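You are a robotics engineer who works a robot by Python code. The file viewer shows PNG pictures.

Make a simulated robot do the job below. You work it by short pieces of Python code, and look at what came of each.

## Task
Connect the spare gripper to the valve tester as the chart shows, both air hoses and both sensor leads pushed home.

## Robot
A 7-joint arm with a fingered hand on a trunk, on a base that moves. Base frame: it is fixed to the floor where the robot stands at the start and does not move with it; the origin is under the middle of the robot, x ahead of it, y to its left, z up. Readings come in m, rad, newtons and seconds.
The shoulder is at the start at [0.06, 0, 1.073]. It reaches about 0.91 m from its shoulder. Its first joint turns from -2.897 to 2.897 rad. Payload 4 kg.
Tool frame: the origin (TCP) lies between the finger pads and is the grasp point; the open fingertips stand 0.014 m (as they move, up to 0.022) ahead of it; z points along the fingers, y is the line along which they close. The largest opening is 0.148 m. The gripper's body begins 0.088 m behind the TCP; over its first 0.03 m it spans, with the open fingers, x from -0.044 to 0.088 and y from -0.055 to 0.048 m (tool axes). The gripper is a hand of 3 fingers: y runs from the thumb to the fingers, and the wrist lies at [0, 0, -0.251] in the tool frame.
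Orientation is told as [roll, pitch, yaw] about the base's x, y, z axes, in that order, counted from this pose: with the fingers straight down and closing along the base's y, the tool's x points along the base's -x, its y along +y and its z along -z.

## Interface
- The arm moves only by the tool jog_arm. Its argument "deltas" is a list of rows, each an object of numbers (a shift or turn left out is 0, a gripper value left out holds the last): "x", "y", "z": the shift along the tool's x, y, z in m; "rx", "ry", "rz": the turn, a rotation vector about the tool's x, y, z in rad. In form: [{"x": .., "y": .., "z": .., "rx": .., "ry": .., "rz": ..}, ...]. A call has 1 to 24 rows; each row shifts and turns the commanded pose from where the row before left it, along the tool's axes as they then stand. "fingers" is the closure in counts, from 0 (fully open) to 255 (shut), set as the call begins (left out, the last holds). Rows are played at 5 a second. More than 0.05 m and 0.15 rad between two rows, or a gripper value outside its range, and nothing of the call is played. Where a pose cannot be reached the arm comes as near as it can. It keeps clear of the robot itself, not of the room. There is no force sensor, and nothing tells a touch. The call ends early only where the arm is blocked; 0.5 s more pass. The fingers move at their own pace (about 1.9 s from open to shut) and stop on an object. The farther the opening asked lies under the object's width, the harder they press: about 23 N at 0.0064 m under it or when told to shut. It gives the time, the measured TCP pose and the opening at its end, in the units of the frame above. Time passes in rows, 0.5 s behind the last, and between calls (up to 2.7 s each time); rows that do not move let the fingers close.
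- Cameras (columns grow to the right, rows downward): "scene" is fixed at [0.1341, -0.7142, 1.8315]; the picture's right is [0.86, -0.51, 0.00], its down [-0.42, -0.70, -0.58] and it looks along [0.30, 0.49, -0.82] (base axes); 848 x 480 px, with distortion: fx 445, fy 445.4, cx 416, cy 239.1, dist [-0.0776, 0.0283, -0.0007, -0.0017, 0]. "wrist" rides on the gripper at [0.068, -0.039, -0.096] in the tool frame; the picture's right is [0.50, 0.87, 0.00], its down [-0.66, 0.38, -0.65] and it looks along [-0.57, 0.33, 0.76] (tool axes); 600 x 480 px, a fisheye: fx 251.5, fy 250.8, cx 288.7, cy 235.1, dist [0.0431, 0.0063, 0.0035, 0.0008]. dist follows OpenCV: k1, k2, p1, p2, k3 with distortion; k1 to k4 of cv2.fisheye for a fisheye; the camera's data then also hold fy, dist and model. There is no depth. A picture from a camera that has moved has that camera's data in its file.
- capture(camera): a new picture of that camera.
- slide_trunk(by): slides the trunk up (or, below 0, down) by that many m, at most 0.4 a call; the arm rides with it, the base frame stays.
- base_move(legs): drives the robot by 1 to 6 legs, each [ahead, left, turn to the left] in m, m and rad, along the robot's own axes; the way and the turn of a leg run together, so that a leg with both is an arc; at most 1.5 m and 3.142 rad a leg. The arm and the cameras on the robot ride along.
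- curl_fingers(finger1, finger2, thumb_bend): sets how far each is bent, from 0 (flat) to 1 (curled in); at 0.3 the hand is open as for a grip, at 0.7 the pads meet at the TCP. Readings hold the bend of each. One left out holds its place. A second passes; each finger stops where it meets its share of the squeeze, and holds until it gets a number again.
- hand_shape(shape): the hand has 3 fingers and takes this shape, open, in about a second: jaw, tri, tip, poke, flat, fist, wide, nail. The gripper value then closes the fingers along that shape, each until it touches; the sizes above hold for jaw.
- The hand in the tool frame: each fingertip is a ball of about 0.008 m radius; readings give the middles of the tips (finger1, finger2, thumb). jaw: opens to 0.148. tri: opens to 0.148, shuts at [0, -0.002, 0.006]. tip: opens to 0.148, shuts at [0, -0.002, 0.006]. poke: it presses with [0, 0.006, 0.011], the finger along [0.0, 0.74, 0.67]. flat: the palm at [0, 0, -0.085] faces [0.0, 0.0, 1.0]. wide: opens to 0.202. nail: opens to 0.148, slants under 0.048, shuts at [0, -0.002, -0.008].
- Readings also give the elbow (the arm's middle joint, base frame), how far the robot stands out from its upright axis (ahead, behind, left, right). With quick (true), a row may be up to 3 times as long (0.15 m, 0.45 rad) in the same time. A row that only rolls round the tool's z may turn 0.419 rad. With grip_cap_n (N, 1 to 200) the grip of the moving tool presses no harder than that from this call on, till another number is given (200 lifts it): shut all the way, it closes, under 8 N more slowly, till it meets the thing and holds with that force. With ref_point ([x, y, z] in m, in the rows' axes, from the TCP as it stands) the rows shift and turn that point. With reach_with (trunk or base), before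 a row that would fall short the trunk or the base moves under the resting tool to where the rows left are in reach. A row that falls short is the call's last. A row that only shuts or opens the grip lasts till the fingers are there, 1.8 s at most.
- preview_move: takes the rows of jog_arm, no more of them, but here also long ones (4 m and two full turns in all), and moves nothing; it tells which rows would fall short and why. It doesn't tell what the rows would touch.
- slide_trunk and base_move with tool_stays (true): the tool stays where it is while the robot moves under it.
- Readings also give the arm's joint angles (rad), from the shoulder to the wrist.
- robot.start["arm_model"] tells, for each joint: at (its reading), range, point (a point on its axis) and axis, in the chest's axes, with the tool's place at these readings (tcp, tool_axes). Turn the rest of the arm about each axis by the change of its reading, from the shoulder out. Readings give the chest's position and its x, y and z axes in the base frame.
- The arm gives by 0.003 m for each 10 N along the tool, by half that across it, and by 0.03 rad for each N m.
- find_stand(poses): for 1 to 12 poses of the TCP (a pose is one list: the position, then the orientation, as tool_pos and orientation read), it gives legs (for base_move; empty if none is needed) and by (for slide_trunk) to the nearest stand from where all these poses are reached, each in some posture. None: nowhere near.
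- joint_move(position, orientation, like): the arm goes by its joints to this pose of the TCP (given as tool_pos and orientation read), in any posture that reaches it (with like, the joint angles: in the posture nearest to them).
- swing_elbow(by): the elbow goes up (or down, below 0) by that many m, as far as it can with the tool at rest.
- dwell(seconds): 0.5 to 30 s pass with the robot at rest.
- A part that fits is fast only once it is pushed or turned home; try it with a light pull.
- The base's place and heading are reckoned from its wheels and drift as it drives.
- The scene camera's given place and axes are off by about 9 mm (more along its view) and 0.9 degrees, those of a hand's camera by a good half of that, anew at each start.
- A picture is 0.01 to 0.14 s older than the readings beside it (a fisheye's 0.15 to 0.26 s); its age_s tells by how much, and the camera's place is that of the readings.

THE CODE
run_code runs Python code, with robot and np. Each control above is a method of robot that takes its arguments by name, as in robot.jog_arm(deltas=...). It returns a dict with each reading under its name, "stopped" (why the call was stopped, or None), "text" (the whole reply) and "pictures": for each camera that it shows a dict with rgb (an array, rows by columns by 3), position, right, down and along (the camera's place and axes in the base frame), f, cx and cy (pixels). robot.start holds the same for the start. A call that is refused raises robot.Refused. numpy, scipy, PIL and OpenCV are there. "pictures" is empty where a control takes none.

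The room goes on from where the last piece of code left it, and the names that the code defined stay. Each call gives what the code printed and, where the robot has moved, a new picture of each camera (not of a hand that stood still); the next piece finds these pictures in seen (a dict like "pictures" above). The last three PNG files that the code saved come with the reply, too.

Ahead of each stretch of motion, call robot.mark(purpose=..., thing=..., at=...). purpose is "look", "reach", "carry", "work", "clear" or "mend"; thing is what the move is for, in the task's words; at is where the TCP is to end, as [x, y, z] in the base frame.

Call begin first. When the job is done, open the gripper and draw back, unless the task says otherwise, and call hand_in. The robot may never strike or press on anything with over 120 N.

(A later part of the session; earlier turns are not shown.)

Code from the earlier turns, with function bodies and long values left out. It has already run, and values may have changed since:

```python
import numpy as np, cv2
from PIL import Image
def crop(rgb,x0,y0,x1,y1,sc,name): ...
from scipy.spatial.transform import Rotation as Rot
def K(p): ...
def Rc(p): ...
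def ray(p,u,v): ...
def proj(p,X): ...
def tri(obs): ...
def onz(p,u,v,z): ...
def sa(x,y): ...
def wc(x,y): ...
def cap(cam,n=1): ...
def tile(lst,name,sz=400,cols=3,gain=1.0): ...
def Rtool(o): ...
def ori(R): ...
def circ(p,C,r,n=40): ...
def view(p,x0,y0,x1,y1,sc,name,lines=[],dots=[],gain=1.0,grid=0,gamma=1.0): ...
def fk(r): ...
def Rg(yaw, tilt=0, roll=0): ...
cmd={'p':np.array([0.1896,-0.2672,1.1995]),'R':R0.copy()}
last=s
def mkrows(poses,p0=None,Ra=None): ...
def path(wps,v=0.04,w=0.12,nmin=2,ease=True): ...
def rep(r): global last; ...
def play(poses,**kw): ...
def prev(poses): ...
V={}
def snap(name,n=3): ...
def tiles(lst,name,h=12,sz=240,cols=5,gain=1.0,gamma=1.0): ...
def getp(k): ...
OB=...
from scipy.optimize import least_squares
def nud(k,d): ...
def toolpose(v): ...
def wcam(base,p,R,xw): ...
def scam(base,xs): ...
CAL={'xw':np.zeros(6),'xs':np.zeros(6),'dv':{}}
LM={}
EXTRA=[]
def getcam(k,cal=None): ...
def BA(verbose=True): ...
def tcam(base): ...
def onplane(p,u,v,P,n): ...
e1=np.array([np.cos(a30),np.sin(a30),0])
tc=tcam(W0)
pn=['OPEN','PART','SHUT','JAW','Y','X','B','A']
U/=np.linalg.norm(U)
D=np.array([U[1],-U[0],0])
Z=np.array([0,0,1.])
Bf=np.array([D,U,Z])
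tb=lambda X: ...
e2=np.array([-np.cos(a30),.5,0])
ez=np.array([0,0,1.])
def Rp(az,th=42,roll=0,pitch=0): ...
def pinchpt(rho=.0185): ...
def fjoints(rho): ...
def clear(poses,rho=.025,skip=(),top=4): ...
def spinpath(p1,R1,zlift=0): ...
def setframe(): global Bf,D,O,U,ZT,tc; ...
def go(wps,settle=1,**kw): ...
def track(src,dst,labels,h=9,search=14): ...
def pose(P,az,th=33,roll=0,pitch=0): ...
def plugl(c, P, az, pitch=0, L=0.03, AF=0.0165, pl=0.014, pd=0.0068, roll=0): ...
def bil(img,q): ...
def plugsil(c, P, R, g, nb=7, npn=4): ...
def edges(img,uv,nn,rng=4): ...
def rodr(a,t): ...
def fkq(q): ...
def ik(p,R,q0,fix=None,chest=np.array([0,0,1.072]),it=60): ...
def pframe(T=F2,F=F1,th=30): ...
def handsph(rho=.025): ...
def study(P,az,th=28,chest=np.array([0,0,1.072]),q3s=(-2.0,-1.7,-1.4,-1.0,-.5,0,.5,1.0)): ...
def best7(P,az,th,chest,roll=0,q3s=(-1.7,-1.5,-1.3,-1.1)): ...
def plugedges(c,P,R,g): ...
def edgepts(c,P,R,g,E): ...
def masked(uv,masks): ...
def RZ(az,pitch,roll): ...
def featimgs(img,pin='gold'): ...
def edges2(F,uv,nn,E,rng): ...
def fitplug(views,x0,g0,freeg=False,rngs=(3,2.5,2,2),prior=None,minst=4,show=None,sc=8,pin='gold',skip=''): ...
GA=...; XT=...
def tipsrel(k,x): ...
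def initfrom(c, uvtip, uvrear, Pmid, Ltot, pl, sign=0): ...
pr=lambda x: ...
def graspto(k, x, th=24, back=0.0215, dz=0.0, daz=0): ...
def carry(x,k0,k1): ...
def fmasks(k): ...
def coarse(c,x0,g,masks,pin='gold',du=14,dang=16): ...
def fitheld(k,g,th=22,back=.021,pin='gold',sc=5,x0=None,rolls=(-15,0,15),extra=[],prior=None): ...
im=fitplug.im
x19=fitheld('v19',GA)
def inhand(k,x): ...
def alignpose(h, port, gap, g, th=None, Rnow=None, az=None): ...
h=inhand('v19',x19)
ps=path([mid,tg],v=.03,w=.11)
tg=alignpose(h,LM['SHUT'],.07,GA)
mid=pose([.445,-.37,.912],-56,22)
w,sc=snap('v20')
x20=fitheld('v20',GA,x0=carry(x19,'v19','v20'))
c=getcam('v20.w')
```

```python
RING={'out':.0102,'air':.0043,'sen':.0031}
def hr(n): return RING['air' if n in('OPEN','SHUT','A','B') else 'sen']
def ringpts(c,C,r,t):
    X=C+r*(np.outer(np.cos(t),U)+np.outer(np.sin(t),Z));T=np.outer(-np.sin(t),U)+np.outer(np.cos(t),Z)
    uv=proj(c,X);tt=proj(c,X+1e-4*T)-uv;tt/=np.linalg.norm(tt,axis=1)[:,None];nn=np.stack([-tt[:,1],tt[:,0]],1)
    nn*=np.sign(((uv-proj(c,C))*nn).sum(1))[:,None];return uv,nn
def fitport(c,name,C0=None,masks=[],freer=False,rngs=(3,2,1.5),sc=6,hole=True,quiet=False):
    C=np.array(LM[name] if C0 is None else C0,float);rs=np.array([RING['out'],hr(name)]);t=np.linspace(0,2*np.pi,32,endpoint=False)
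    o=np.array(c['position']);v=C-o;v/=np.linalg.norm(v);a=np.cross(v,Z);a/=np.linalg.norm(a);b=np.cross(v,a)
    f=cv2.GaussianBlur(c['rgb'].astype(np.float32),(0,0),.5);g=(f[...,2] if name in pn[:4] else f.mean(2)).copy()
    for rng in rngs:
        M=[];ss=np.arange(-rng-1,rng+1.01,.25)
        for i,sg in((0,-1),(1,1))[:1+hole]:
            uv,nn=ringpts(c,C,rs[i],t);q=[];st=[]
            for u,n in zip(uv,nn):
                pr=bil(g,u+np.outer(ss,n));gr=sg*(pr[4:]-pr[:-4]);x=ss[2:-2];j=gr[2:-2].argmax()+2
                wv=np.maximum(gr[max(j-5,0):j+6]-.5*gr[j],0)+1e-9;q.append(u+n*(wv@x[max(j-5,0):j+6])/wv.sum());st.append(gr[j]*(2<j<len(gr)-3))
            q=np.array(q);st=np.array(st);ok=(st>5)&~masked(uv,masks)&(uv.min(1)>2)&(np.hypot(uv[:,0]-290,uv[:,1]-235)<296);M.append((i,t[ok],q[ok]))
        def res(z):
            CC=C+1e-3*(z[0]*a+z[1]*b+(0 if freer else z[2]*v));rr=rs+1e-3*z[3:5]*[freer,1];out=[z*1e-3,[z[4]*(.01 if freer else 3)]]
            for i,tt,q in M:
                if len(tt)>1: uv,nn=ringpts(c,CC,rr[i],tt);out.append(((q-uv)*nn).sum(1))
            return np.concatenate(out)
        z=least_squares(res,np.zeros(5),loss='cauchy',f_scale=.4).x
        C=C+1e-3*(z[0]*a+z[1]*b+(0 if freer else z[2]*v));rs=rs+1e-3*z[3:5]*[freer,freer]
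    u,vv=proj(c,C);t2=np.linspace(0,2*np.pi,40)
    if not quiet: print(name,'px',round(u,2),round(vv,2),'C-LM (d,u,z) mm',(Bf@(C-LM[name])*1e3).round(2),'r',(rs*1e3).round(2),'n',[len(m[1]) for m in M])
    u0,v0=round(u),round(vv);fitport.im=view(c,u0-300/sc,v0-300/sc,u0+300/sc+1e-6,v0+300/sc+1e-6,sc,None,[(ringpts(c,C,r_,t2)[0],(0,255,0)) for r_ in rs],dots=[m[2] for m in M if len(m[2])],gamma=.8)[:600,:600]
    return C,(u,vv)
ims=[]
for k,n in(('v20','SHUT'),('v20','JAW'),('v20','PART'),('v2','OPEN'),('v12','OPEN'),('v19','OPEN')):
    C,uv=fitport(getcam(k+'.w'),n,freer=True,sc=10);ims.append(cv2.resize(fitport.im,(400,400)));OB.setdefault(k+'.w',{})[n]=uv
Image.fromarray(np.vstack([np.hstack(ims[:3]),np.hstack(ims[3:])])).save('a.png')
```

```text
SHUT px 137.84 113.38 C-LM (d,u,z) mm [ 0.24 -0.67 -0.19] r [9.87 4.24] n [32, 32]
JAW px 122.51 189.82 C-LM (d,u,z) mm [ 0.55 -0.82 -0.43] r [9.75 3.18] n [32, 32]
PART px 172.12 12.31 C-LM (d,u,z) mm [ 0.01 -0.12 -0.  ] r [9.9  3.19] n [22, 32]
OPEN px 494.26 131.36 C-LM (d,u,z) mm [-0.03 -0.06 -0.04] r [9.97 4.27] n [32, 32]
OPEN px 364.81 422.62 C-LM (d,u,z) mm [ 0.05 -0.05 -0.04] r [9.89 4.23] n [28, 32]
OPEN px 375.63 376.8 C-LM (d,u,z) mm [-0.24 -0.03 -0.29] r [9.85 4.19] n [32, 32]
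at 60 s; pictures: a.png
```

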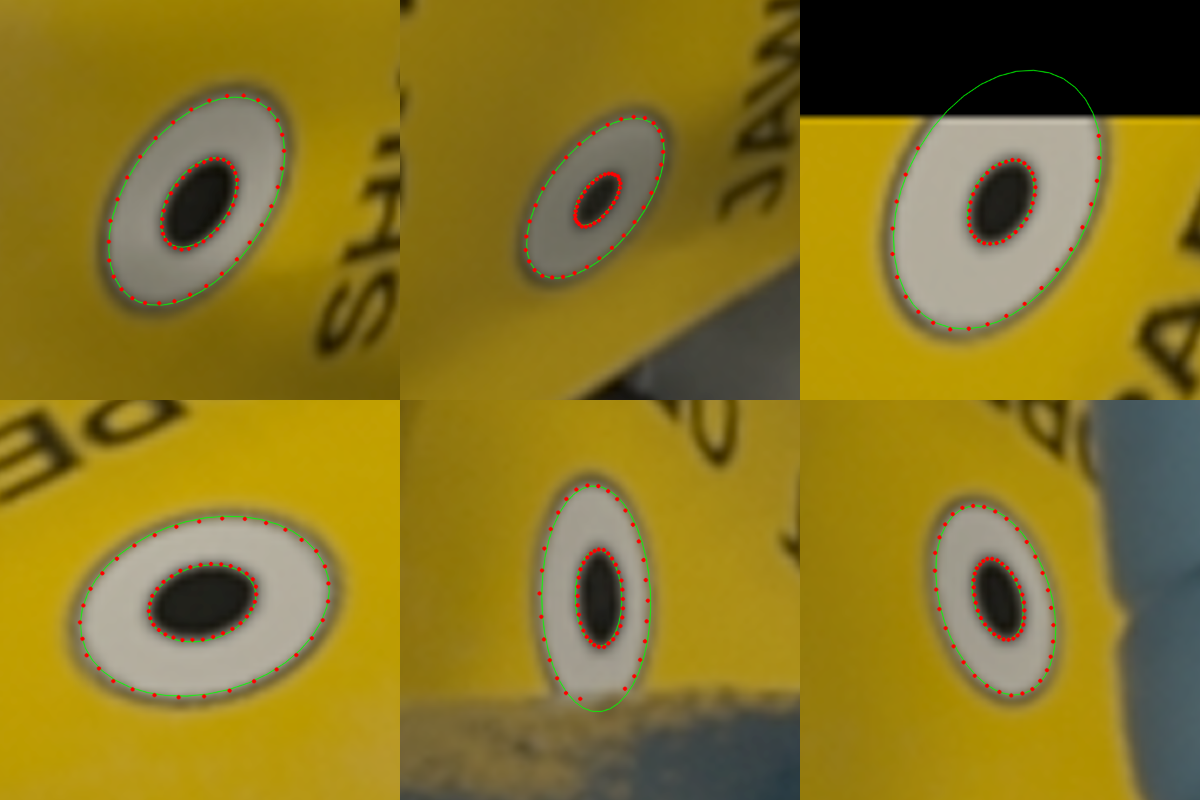

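```python
RING.update({'out':.0099,'air':.00425,'sen':.0032})
for n in('Y','X'):
    C,uv=fitport(getcam('v20.w'),n,freer=True,rngs=(3,2,1.2));OB['v20.w'][n]=uv
for k,ns in(('v1',['OPEN','PART','SHUT']),('v10',['OPEN']),('v11',['OPEN'])):
    for n in ns: C,uv=fitport(getcam(k+'.w'),n,freer=True,rngs=(1.5,1.2),quiet=True);OB[k+'.w'][n]=uv
def rowc(cal,L):
    o=[]
    for grp in(pn[:4],pn[4:]):
        Q=np.array([L[k] for k in grp]);o+=[(np.diff(Q,2,axis=0)/.00015).ravel(),np.diff(Q[:,2])/.0001]
    o.append((L['A']-L['Y']-(L['JAW']-L['OPEN']))[:2]/.001)
    return np.concatenate(o)
EXTRA[1:]=[rowc]
BA(False);setframe()
for k in pn: print(k,LM[k],tb(LM[k]))
print((CAL['dv']['v20']*1e3).round(2))
x20=fitheld('v20',GA,x0=x20,rolls=(0,))
def relport(x,C,g):
    a=RZ(*x[3:])[:,0];tip=x[:3]+g[2]*a;e=Bf@(tip-C)*1e3
    print('pin tip vs port (d,u,z) mm',e.round(2),'yaw off',round(x[3]-np.degrees(np.arctan2(D[1],D[0])),1),'pitch',round(x[4],1));return e
relport(x20,LM['SHUT'],GA)
def tipgoal(k,x,g,C,gap,dyaw=0,dpitch=0,du=0,dz=0):
    # new commanded pose: turn about the pin tip by dyaw/dpitch (deg) and put the tip 'gap' short of C
    a=RZ(*x[3:])[:,0];tip=x[:3]+g[2]*a;M=Rot.from_rotvec(Z*np.radians(dyaw)).as_matrix()@Rot.from_rotvec(-U*np.radians(dpitch)).as_matrix()
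    return C-gap*D+du*U+dz*Z+M@(V[k]['cp']-tip),M@V[k]['cR']
tg=tipgoal('v20',x20,GA,LM['SHUT'],.012,dyaw=1.5,dpitch=0);clear([tg],rho=.018)
r=go([tg],v=.02,settle=2)
w,sc=snap('v21')
x21=fitheld('v21',GA,x0=carry(x20,'v20','v21'),rolls=(0,));im=fitplug.im
C,uv=fitport(getcam('v21.w'),'SHUT');relport(x21,C,GA);relport(x21,LM['SHUT'],GA)
Image.fromarray(np.hstack([im,fitport.im])).save('a.png')
```

```text
Y px 115.23 283.19 C-LM (d,u,z) mm [ 0.59 -0.47 -0.55] r [10.24  3.45] n [32, 32]
X px 115.33 307.25 C-LM (d,u,z) mm [ 1.35 -0.84 -1.19] r [10.27  3.43] n [32, 32]
cost 38.6 n 201 xw [-0.0063  0.0063  0.0045  0.0031 -0.0031  0.0063] +- [0.0003 0.0004 0.0007 0.0013 0.0014 0.0017] 
xs [ 0.0095  0.0007 -0.0036  0.0043 -0.0113 -0.0067] +- [0.0061 0.0029 0.0035 0.0035 0.0054 0.0034]
ZT 0.8527330228437049 az -12.774723323358483
OPEN [ 0.5437 -0.3582  0.9077] [0.     0.     0.0549]
PART [ 0.5565 -0.3017  0.9077] [-0.      0.058   0.0549]
SHUT [ 0.5693 -0.2451  0.9077] [-0.      0.116   0.0549]
JAW [ 0.5822 -0.1886  0.9077] [-0.     0.174  0.055]
Y [ 0.6103 -0.0656  0.9076] [0.0003 0.3001 0.0549]
X [ 0.623  -0.009   0.9076] [0.0001 0.3581 0.0549]
B [0.6357 0.0476 0.9076] [-0.      0.4161  0.0549]
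A [0.6484 0.1042 0.9076] [-0.0002  0.4741  0.0548]
[-0.15  0.18  0.21 -0.2  -0.07  0.52]
fit [  0.4857  -0.2266   0.9103 -14.2001   5.227  -15.6493] sd [0.1  0.22 0.35 0.48 0.61 1.33] med res 0.18 n [50] score 9.79
v20 tips in plug frame mm [[-18.9, -13.8, 3.2], [-20.9, 13.4, -1.5]]
pin tip vs port (d,u,z) mm [-70.02  -0.79   4.06] yaw off -1.4 pitch 5.2
clear [('yellow', (0.0255, 'th0', 0)), ('rail', (0.0361, 'th0', 0)), ('jaws', (0.0399, 'cam', 0)), ('table', (0.0438, 'f12', 0))]
t 61.2 stopped None pos [0.5249, -0.2394, 0.9136] meas-cmd mm [-0.1  0.1 -0. ] fk-cmd [ 1.4  0.2 -0.4] rot err deg [-0.27 -0.11 -0.2 ]
  q [-0.312, 0.869, -1.187, 1.862, -1.871, -0.953, -1.237] bend [0.69, 0.63, 1.0] tips [[0.0097, 0.0049, 0.005], [-0.0175, 0.0071, 0.0093], [-0.0006, 0.0273, -0.0381]] w 0.0353
fit [  0.5422  -0.2392   0.906  -12.9267   7.1613 -17.633 ] sd [0.1  0.26 0.42 0.44 0.48 0.91] med res 0.29 n [63] score 7.72
v21 tips in plug frame mm [[-18.6, -13.7, 3.5], [-20.8, 13.4, -1.1]]
SHUT px 210.4 166.01 C-LM (d,u,z) mm [ 0.47  0.19 -0.74] r [9.9  4.25] n [32, 32]
pin tip vs port (d,u,z) mm [-12.55  -0.49   0.99] yaw off -0.2 pitch 7.2
pin tip vs port (d,u,z) mm [-12.08  -0.3    0.26] yaw off -0.2 pitch 7.2
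at 61 s; pictures: scene, wrist, a.png
```

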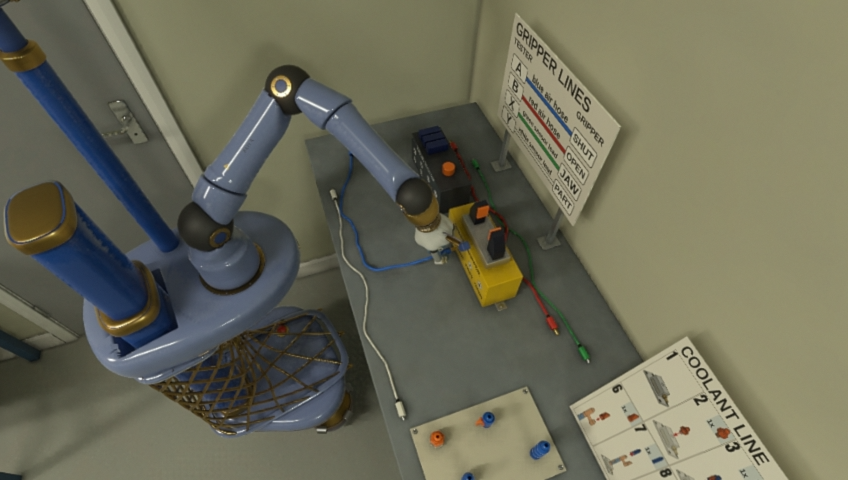

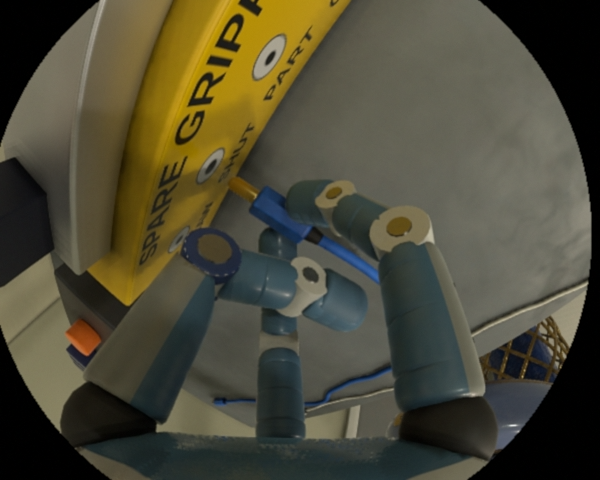

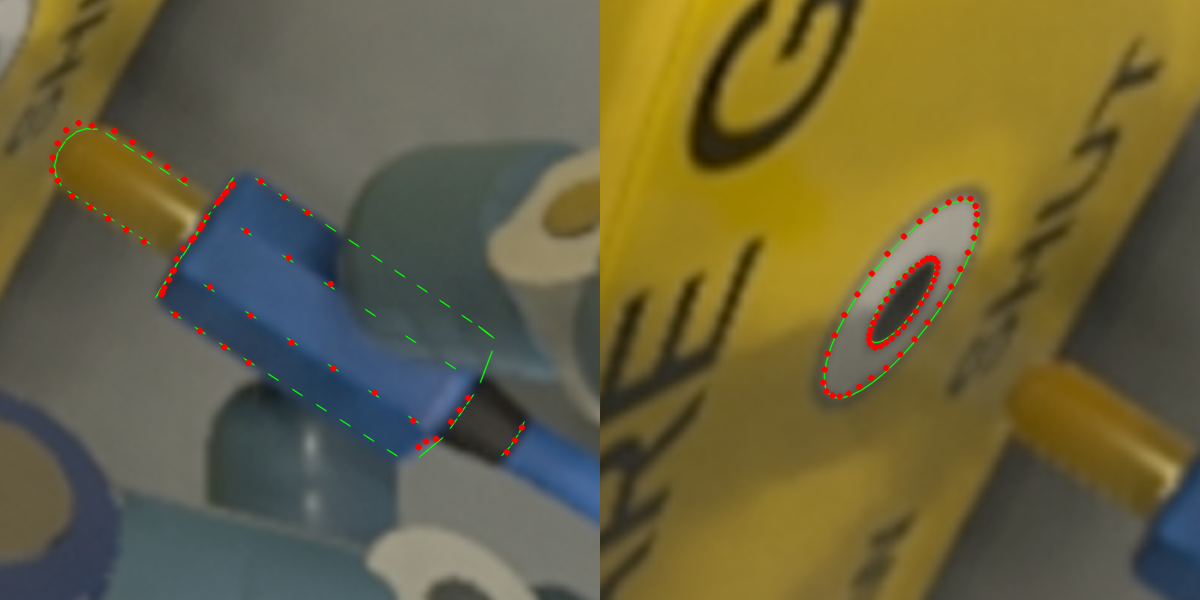

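```python
robot.mark(purpose='work',thing='push the blue air hose plug home in SHUT',at=[float(a) for a in cmd['p']+.028*D])
Cm=(C+LM['SHUT'])/2
t1=tipgoal('v21',x21,GA,Cm,.003,dpitch=-4,dz=-.0004);t2=(t1[0]+.008*D,t1[1]);clear([t2],rho=.018)
r=go([t1,t2],v=.004,w=.04,settle=2)
w,sc=snap('v22')
view(w,170,120,350,280,6,'a.png',[circ(tc,np.array(t),.008) for t in r['fingertips']],grid=10,gamma=.7)
```

```text
clear [('yellow', (0.0072, 'th0', 0)), ('rail', (0.0144, 'th0', 0)), ('jaws', (0.0145, 'cam', 0)), ('table', (0.0455, 'f12', 0))]
t 63.0 stopped None pos [0.5412, -0.2431, 0.9155] meas-cmd mm [-1.2 -0.1  0.7] fk-cmd [-1.8  0.2  0.7] rot err deg [-0.02  0.09 -0.08]
  q [-0.269, 0.932, -1.185, 1.717, -1.957, -1.049, -1.107] bend [0.69, 0.61, 1.0] tips [[0.0065, 0.0072, 0.0047], [-0.0194, 0.009, 0.0098], [-0.0006, 0.0273, -0.0381]] w 0.0336
at 63 s; pictures: scene, wrist, a.png
```

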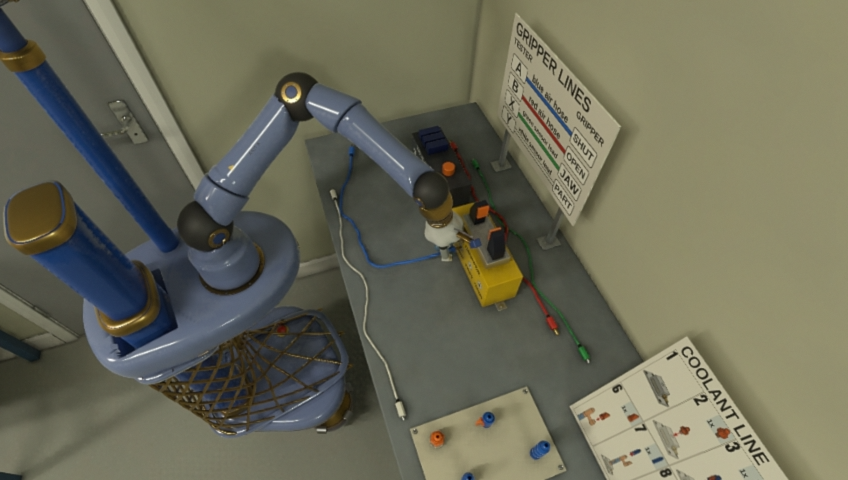

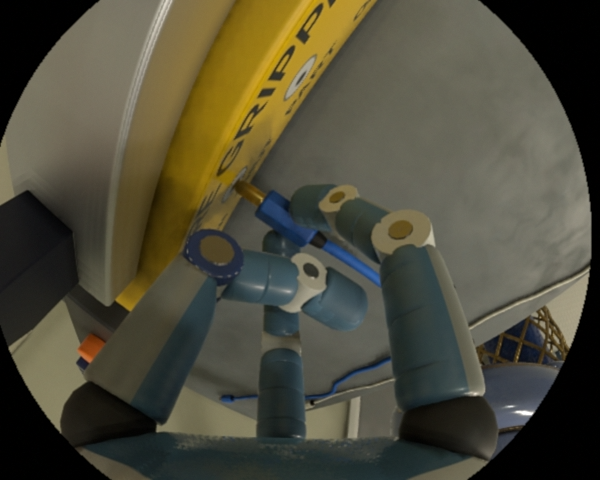

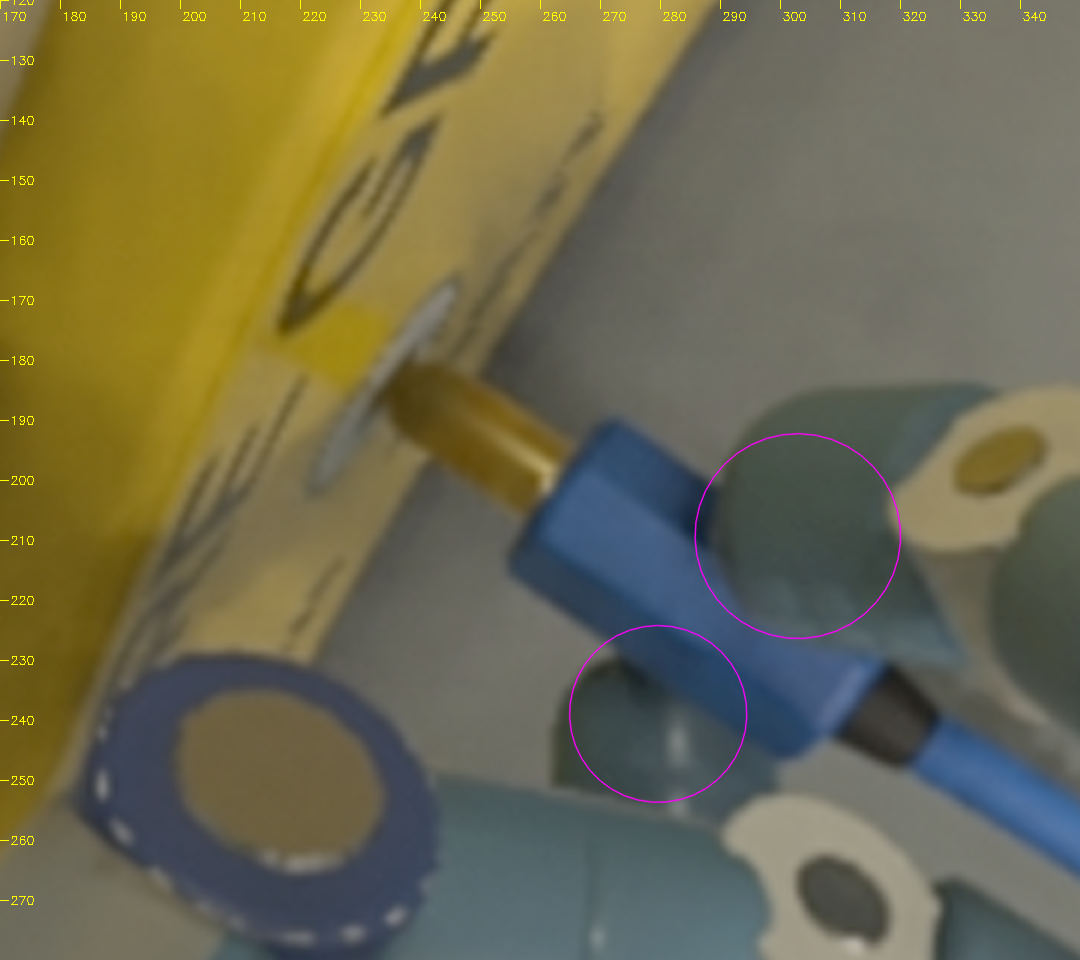

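```python
c=getcam('v22.w')
x22=fitheld('v22',GA,x0=carry(x21,'v21','v22'),rolls=(-8,0,8),extra=[(236,185,9)],sc=6);im=fitplug.im
relport(x22,LM['SHUT'],GA)
C2,uv=fitport(c,'SHUT',masks=[(243,189,9)],hole=False,sc=10,rngs=(2,1.2,1));relport(x22,C2,GA)
C3,uv=fitport(c,'PART',sc=10,rngs=(2,1.2,1))
t=np.linspace(0,2*np.pi,40)
im2=view(c,205,155,277,227,10,None,[(ringpts(c,LM['SHUT'],r_,t)[0],(0,255,0)) for r_ in(.0099,.00425)],gamma=.7)
Image.fromarray(np.hstack([im,im2])).save('a.png');view(c,205,155,277,227,14,'b.png',gamma=.8,gain=1.4,grid=5)
view(V['v22']['s'],410,210,510,300,10,'c.png',grid=10)
```

```text
fit [  0.5544  -0.2405   0.9043 -13.2212   0.5318 -16.3162] sd [0.05 0.2  0.33 0.4  0.42 0.45] med res 0.23 n [57] score 8.78
v22 tips in plug frame mm [[-17.5, -12.0, 4.8], [-19.1, 13.8, -0.6]]
pin tip vs port (d,u,z) mm [ 0.15  1.05 -3.25] yaw off -0.4 pitch 0.5
SHUT px 234.01 184.14 C-LM (d,u,z) mm [ 1.15  1.86 -2.91] r [9.9  4.25] n [26]
pin tip vs port (d,u,z) mm [-0.99 -0.81 -0.34] yaw off -0.4 pitch 0.5
PART px 300.03 77.86 C-LM (d,u,z) mm [0.41 0.12 0.31] r [9.9 3.2] n [32, 30]
at 63 s; pictures: a.png, b.png, c.png
```

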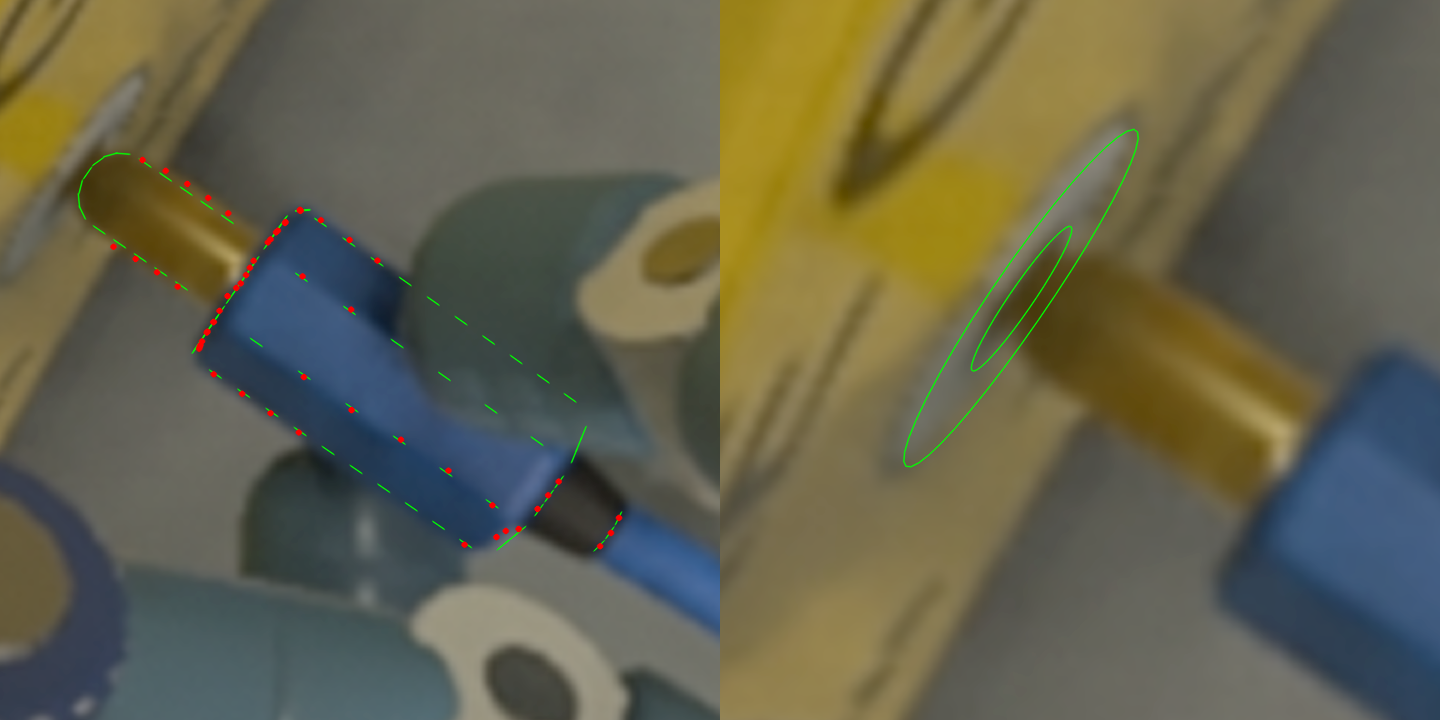

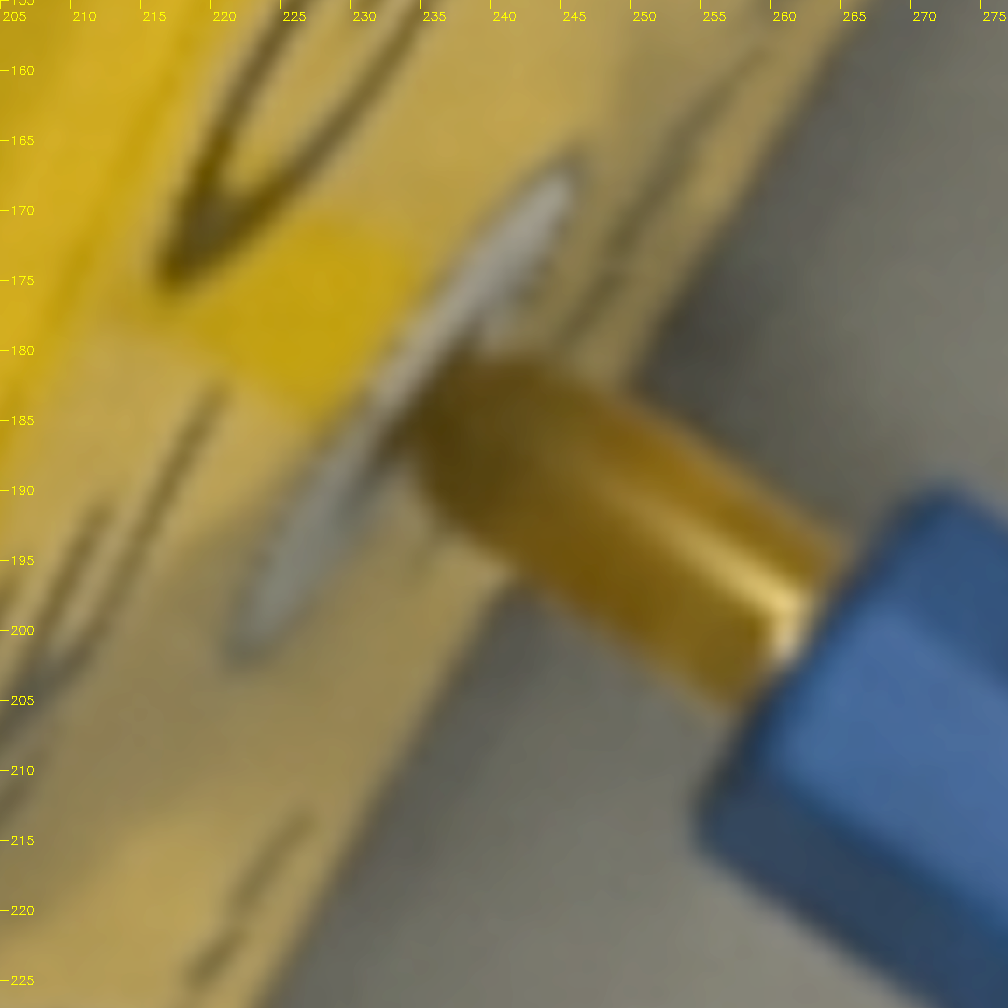

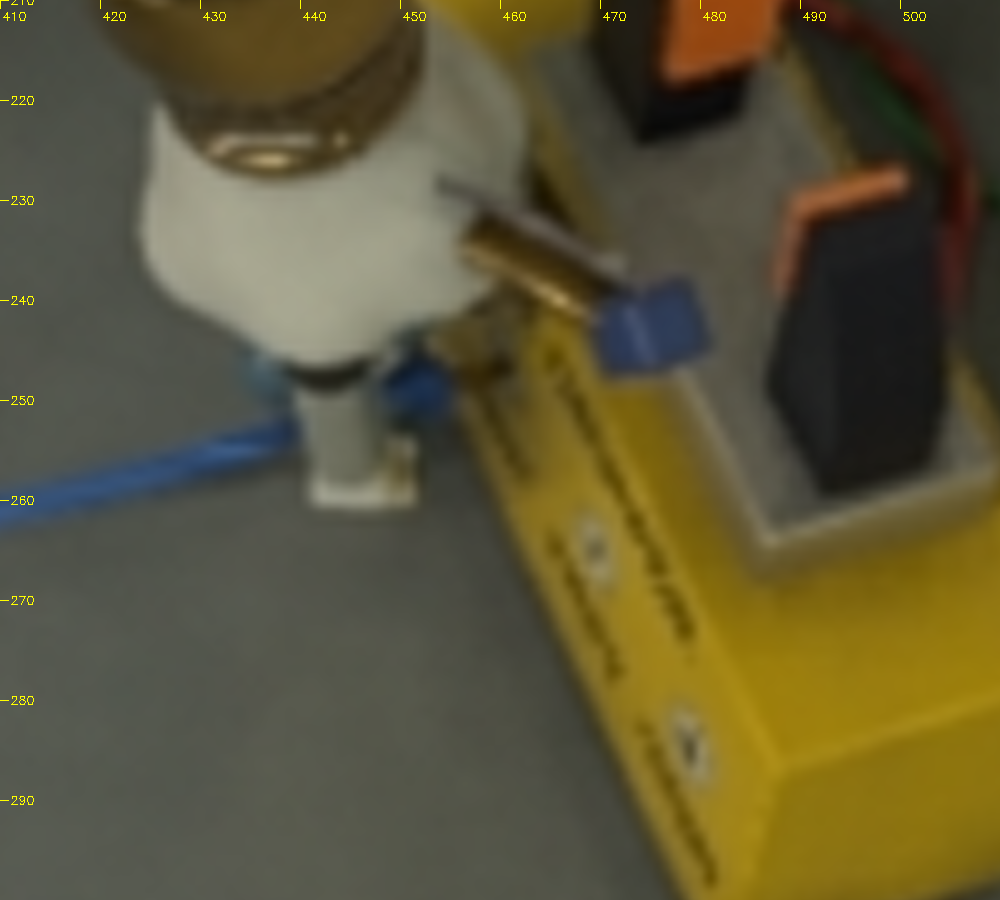

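```python
r=go([(cmd['p']-.009*D+[0,0,.001],None)],v=.005,settle=2)
w,sc=snap('v23',4)
c=getcam('v23.w')
x23=fitheld('v23',GA,x0=carry(x21,'v21','v23'),rolls=(-8,0,8),extra=[(229,180,7)],sc=6);im=fitplug.im
relport(x23,LM['SHUT'],GA)
C2,uv=fitport(c,'SHUT',masks=[(236,184,8)],sc=10,rngs=(2,1.2,1));relport(x23,C2,GA)
C3,uv=fitport(c,'PART',sc=10,rngs=(2,1.2,1))
im2=view(c,200,150,272,222,10,None,gamma=.8,gain=1.3)
Image.fromarray(np.hstack([im,im2])).save('a.png')
for k,x in(('v19',x19),('v20',x20),('v21',x21),('v22',x22),('v23',x23)):
    f,a=inhand(k,x);print(k,'tip in tool',((f+GA[2]*a)*1e3).round(1),a.round(3),'px',proj(tc,f+GA[2]*a).round(1),'dist',round(1e3*np.linalg.norm(f+GA[2]*a-tc['position']),1))
```

```text
t 64.1 stopped None pos [0.5339, -0.2411, 0.9147] meas-cmd mm [ 0.3 -0.  -1.1] fk-cmd [ 0.6  0.8 -0.4] rot err deg [-0.12 -0.13 -0.14]
  q [-0.284, 0.916, -1.19, 1.752, -1.955, -1.035, -1.126] bend [0.7, 0.62, 0.99] tips [[0.0078, 0.0058, 0.0049], [-0.0185, 0.0069, 0.0098], [-0.0006, 0.0273, -0.0381]] w 0.0343
fit [  0.5495  -0.2392   0.9065 -13.2403   3.0658 -16.519 ] sd [0.07 0.4  0.59 0.56 0.84 1.34] med res 0.19 n [44] score 8.22
v23 tips in plug frame mm [[-18.6, -13.0, 3.8], [-19.8, 13.3, -1.1]]
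pin tip vs port (d,u,z) mm [-4.96  1.23 -0.37] yaw off -0.5 pitch 3.1
SHUT px 224.19 174.87 C-LM (d,u,z) mm [-0.2   0.44 -1.49] r [9.9  4.25] n [32, 31]
pin tip vs port (d,u,z) mm [-4.76  0.79  1.13] yaw off -0.5 pitch 3.1
PART px 287.4 66.75 C-LM (d,u,z) mm [-1.05 -0.46  2.03] r [9.9 3.2] n [31, 32]
v19 tip in tool [ -3.8 -27.5  19.2] [ 0.007 -0.948  0.319] px [231.8 179. ] dist 128.7
v20 tip in tool [ -3.1 -28.4  15.9] [ 0.032 -0.973  0.229] px [229.4 180.4] dist 125.5
v21 tip in tool [ -2.8 -28.5  15.5] [ 0.034 -0.979  0.201] px [229.4 180.2] dist 125.0
v22 tip in tool [ -4.2 -24.4  17.5] [ 0.04  -0.969  0.242] px [236.6 183.8] dist 127.7
v23 tip in tool [ -3.8 -27.6  15.7] [ 0.041 -0.979  0.202] px [230.4 182.2] dist 125.8
at 64 s; pictures: scene, wrist, a.png
```

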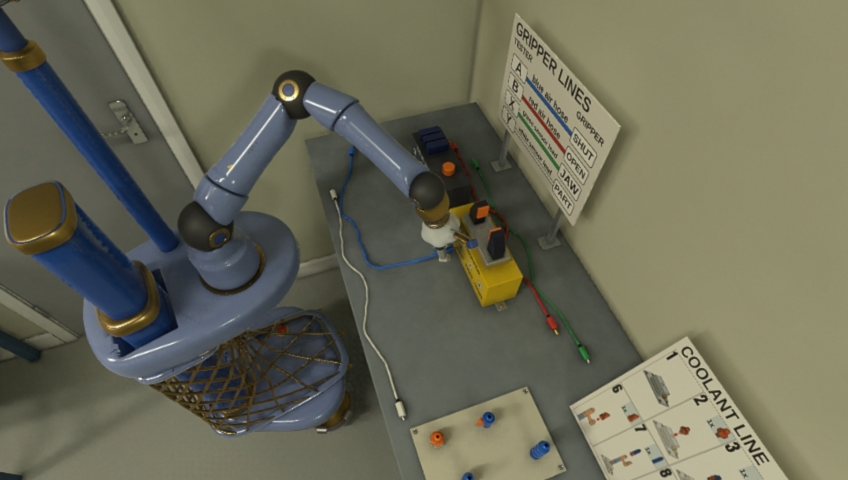

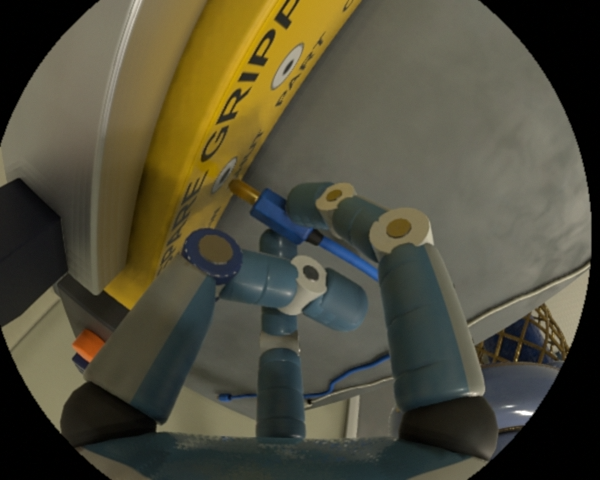

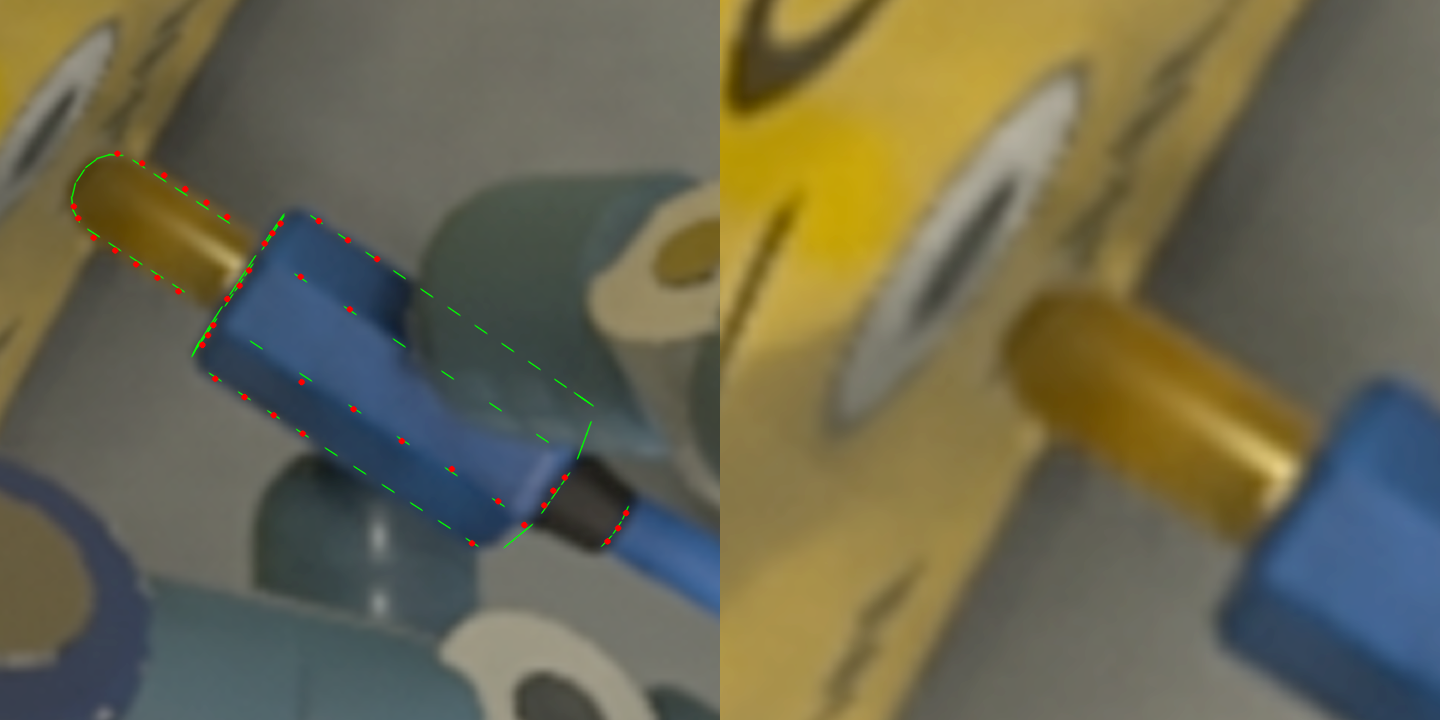

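```python
def featimgs(img,pin='gold'):
    f=cv2.GaussianBlur(img.astype(np.float32),(0,0),.6);lg=np.log(f+12)
    m=lg.mean(2,keepdims=True);body=np.concatenate([(lg-m)*110,m*70],2)
    if pin=='gold':
        y=((f[...,0]+f[...,1])/2-f[...,2])/((f[...,0]+f[...,1])/2+25);pinf=np.dstack([y*200,0*y,0*y,0*y])
    else: pinf=body
    return body.astype(np.float32),pinf.astype(np.float32)
XT,GA2=fitplug([(getcam('v9.w'),[]),(getcam('v11.w'),[(330,191,25)]),(getcam('v12.w'),[(330,191,23)])],XT,GA,freeg=True,rngs=(2,1.5,1.5))
GA=GA2
for k,x,ex in(('v19',x19,[]),('v20',x20,[]),('v21',x21,[(229,178,7)]),('v22',x22,[(236,185,9)]),('v23',x23,[(229,180,7)])):
    c=getcam(k+'.w');xx,_=fitplug([(c,fmasks(k)+ex)],x,GA,rngs=(2,1.5,1.5));tipsrel(k,xx)
    f,a=inhand(k,xx);print('   tip in tool',((f+GA[2]*a)*1e3).round(1),'dist',round(1e3*np.linalg.norm(f+GA[2]*a-tc['position']),1));relport(xx,LM['SHUT'],GA)
x23=xx
for k in('v21','v22','v23'):
    OB[k+'.w']={n:fitport(getcam(k+'.w'),n,freer=True,rngs=(2,1.2,1),quiet=True,hole=(k,n)!=('v22','SHUT'),masks=[(240,187,9)])[1] for n in('SHUT','PART')}
BA(False);setframe();print({k:(CAL['dv'][k]*1e3).round(2) for k in('v20','v21','v22','v23')},LM['SHUT'])
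x23,_=fitplug([(getcam('v23.w'),fmasks('v23')+[(229,180,7)])],x23,GA,rngs=(2,1.5,1.5));relport(x23,LM['SHUT'],GA)
```

```text
fit [  0.5056  -0.4811   0.86   -84.9681   1.0099  -0.8411] sd [0.04 0.03 0.07 0.14 0.26 0.41] med res 0.27 n [82, 62, 72]
g [30.388  15.0439 15.6866  7.1559  0.8     3.      7.1777] [ 0.1814 -0.1668 -0.3528 -0.1241  0.0207  0.0927 -0.0492  0.1425  0.2015]
fit [  0.4846  -0.4785   0.8947 -95.2301   2.2288 -12.875 ] sd [0.19 0.07 0.3  0.54 0.73 1.29] med res 0.19 n [48]
v19 tips in plug frame mm [[-19.5, -13.8, 3.3], [-19.9, 13.4, -1.5]]
   tip in tool [ -4.5 -27.1  19.8] dist 129.7
pin tip vs port (d,u,z) mm [ -28.92 -261.89  -12.37] yaw off -82.5 pitch 2.2
fit [  0.4857  -0.2262   0.9098 -13.6019   4.1895 -15.329 ] sd [0.08 0.24 0.37 0.51 0.68 1.41] med res 0.18 n [49]
v20 tips in plug frame mm [[-19.0, -13.9, 3.3], [-20.7, 13.2, -1.4]]
   tip in tool [ -3.6 -28.1  16.6] dist 126.4
pin tip vs port (d,u,z) mm [-70.12  -0.29   3.3 ] yaw off -0.8 pitch 4.2
fit [  0.5423  -0.2385   0.9047 -11.646    5.0809 -18.1366] sd [0.07 0.24 0.41 0.54 0.66 0.98] med res 0.17 n [45]
v21 tips in plug frame mm [[-18.9, -14.1, 4.2], [-20.3, 13.1, -0.6]]
   tip in tool [ -4.  -27.8  17.2] dist 127.1
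pin tip vs port (d,u,z) mm [-12.17   0.84  -1.62] yaw off 1.1 pitch 5.1
fit [  0.5543  -0.2407   0.9044 -13.2359   0.2163 -16.9701] sd [0.05 0.22 0.32 0.21 0.42 1.05] med res 0.24 n [56]
v22 tips in plug frame mm [[-17.6, -11.9, 4.6], [-19.1, 14.0, -0.8]]
   tip in tool [ -4.  -24.3  17.5] dist 127.6
pin tip vs port (d,u,z) mm [ 0.08  0.88 -3.24] yaw off -0.5 pitch 0.2
fit [  0.5494  -0.2386   0.9056 -12.1805   1.8723 -17.5072] sd [0.05 0.28 0.42 0.52 0.67 1.04] med res 0.17 n [47]
v23 tips in plug frame mm [[-18.8, -13.2, 4.3], [-19.4, 13.1, -0.6]]
   tip in tool [ -4.7 -27.1  16.9] dist 127.2
pin tip vs port (d,u,z) mm [-5.16  2.12 -1.6 ] yaw off 0.6 pitch 1.9
cost 41.2 n 213 xw [-0.0063  0.0063  0.0046  0.0031 -0.0032  0.0064] +- [0.0003 0.0003 0.0006 0.0013 0.0013 0.0014] 
xs [ 0.0095  0.0006 -0.0037  0.0042 -0.0113 -0.0068] +- [0.0061 0.0029 0.0034 0.0034 0.0053 0.0034]
ZT 0.852563617304631 az -12.786254078094466
{'v20': array([-0.11,  0.1 ,  0.14, -0.12, -0.05,  0.36]), 'v21': array([ 0.02,  0.18, -0.05, -0.15,  0.05,  0.45]), 'v22': array([-0.55, -0.11,  0.09, -0.03,  0.01,  0.23]), 'v23': array([ 0.52,  0.11,  0.19,  0.07, -0.07, -0.29])} [ 0.5694 -0.2452  0.9075]
fit [  0.55    -0.2388   0.9061 -12.837    2.4354 -16.06  ] sd [0.06 0.31 0.44 0.39 0.65 0.56] med res 0.22 n [47]
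pin tip vs port (d,u,z) mm [-4.71  1.96 -0.73] yaw off -0.1 pitch 2.4
at 64 s; pictures: none, as the robot has not moved
```

```python
p1=cmd['p']-.0021*U+[0,0,.0014]+.002*D
r=go([(p1,None),(p1+.0065*D,None)],v=.002,settle=2)
w,sc=snap('v24',3)
view(w,190,140,340,270,7,'a.png',[(ringpts(getcam('v24.w'),LM['SHUT'],r_,t)[0],(0,255,0)) for r_ in(.0099,)],grid=10,gamma=.75)
```

```text
t 65.9 stopped None pos [0.5412, -0.246, 0.9157] meas-cmd mm [-0.2 -1.  -1.5] fk-cmd [-0.4  0.5 -0.8] rot err deg [-0.12 -0.13 -0.03]
  q [-0.264, 0.929, -1.183, 1.714, -1.96, -1.049, -1.108] bend [0.7, 0.62, 1.0] tips [[0.0078, 0.0058, 0.0049], [-0.0184, 0.0084, 0.0098], [-0.0006, 0.0273, -0.0381]] w 0.0343
at 66 s; pictures: scene, wrist, a.png
```

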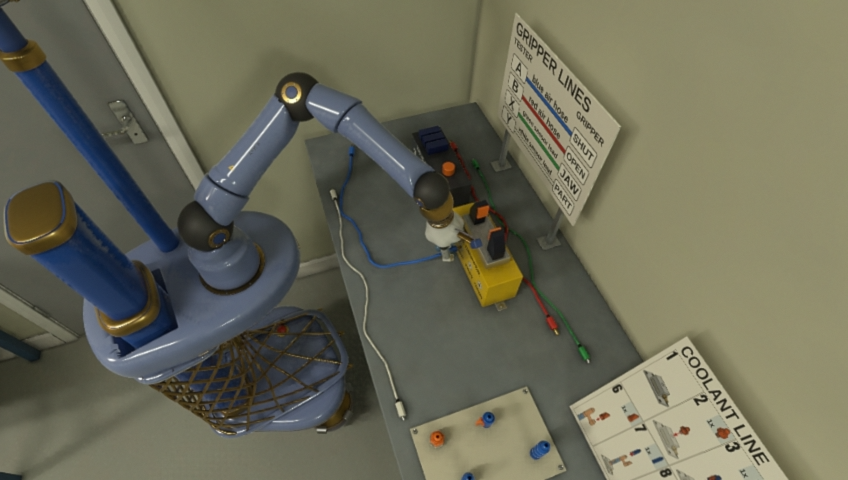

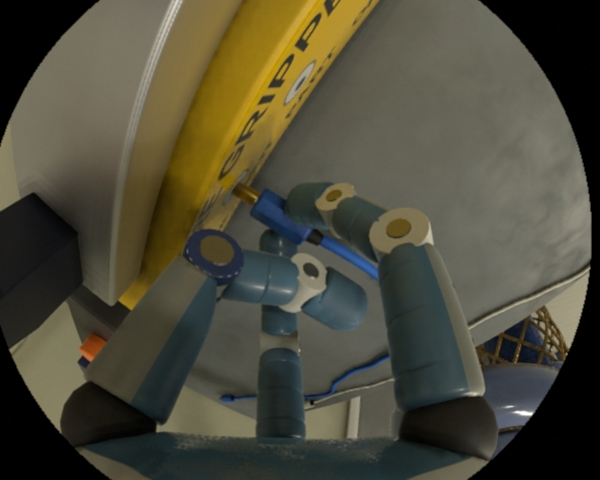

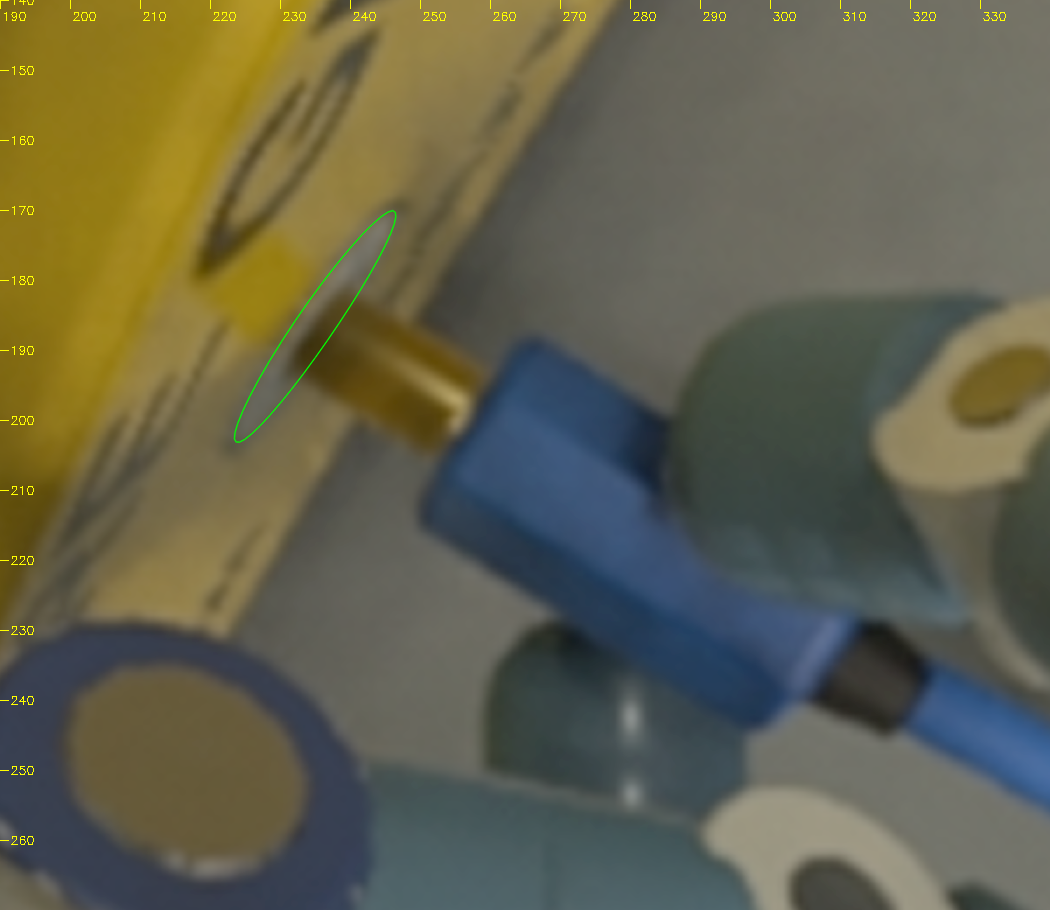

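```python
def about(Pw,ang,shift,base=None):
    p,R=base or (cmd['p'],cmd['R']);M=Rot.from_rotvec(-U*np.radians(ang)).as_matrix();return Pw+shift+M@(p-Pw),M@R
def pinchw(): return cmd['p']+cmd['R']@np.mean(last['fingertips'][:2],0)
def tiltnow(): return np.degrees(np.arctan2(cmd['R'][:,2]@D,-cmd['R'][2,2]))
print(tiltnow());Pw=pinchw()
t1=about(Pw,3,.005*D+[0,0,.0005]);t2=about(Pw,11,.011*D+[0,0,.0008]);clear([t1,t2,about(Pw,11,.016*D)],rho=.018)
r=go([t1,t2],v=.003,w=.04,settle=2);print(tiltnow())
w,sc=snap('v25',3)
x25=fitheld('v25',GA,x0=[*(LM['SHUT']-.002*D),-12.8,0,-16],rolls=(0,),extra=[(228,178,17)],sc=6);relport(x25,LM['SHUT'],GA)
Image.fromarray(fitplug.im).save('b.png')
view(w,190,140,340,270,7,'a.png',[(ringpts(getcam('v25.w'),LM['SHUT'],r_,t)[0],(0,255,0)) for r_ in(.0099,)],grid=10,gamma=.75)
```

```text
14.565734777958992
clear [('yellow', (0.0074, 'th1', 2)), ('rail', (0.0109, 'th0', 2)), ('jaws', (0.0162, 'cam', 0)), ('table', (0.0476, 'f22', 2))]
t 68.0 stopped None pos [0.5488, -0.2469, 0.9191] meas-cmd mm [-1.6  0.1  0.2] fk-cmd [-2.5  1.8  0.1] rot err deg [ 0.09  0.47 -0.02]
  q [-0.288, 0.85, -1.148, 1.868, -1.749, -0.89, -1.328] bend [0.69, 0.61, 1.0] tips [[0.0064, 0.0082, 0.0049], [-0.02, 0.0106, 0.0103], [-0.0006, 0.0273, -0.0381]] w 0.0338
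25.56573477795899
fit [  0.5625  -0.2431   0.9068 -12.9928   0.8112 -23.9365] sd [0.07 0.22 0.38 0.67 0.9  1.58] med res 0.19 n [43] score 7.9
v25 tips in plug frame mm [[-18.5, -12.3, 4.5], [-19.4, 14.0, -1.5]]
pin tip vs port (d,u,z) mm [ 8.47  0.46 -0.49] yaw off -0.2 pitch 0.8
at 68 s; pictures: scene, wrist, b.png, a.png
```

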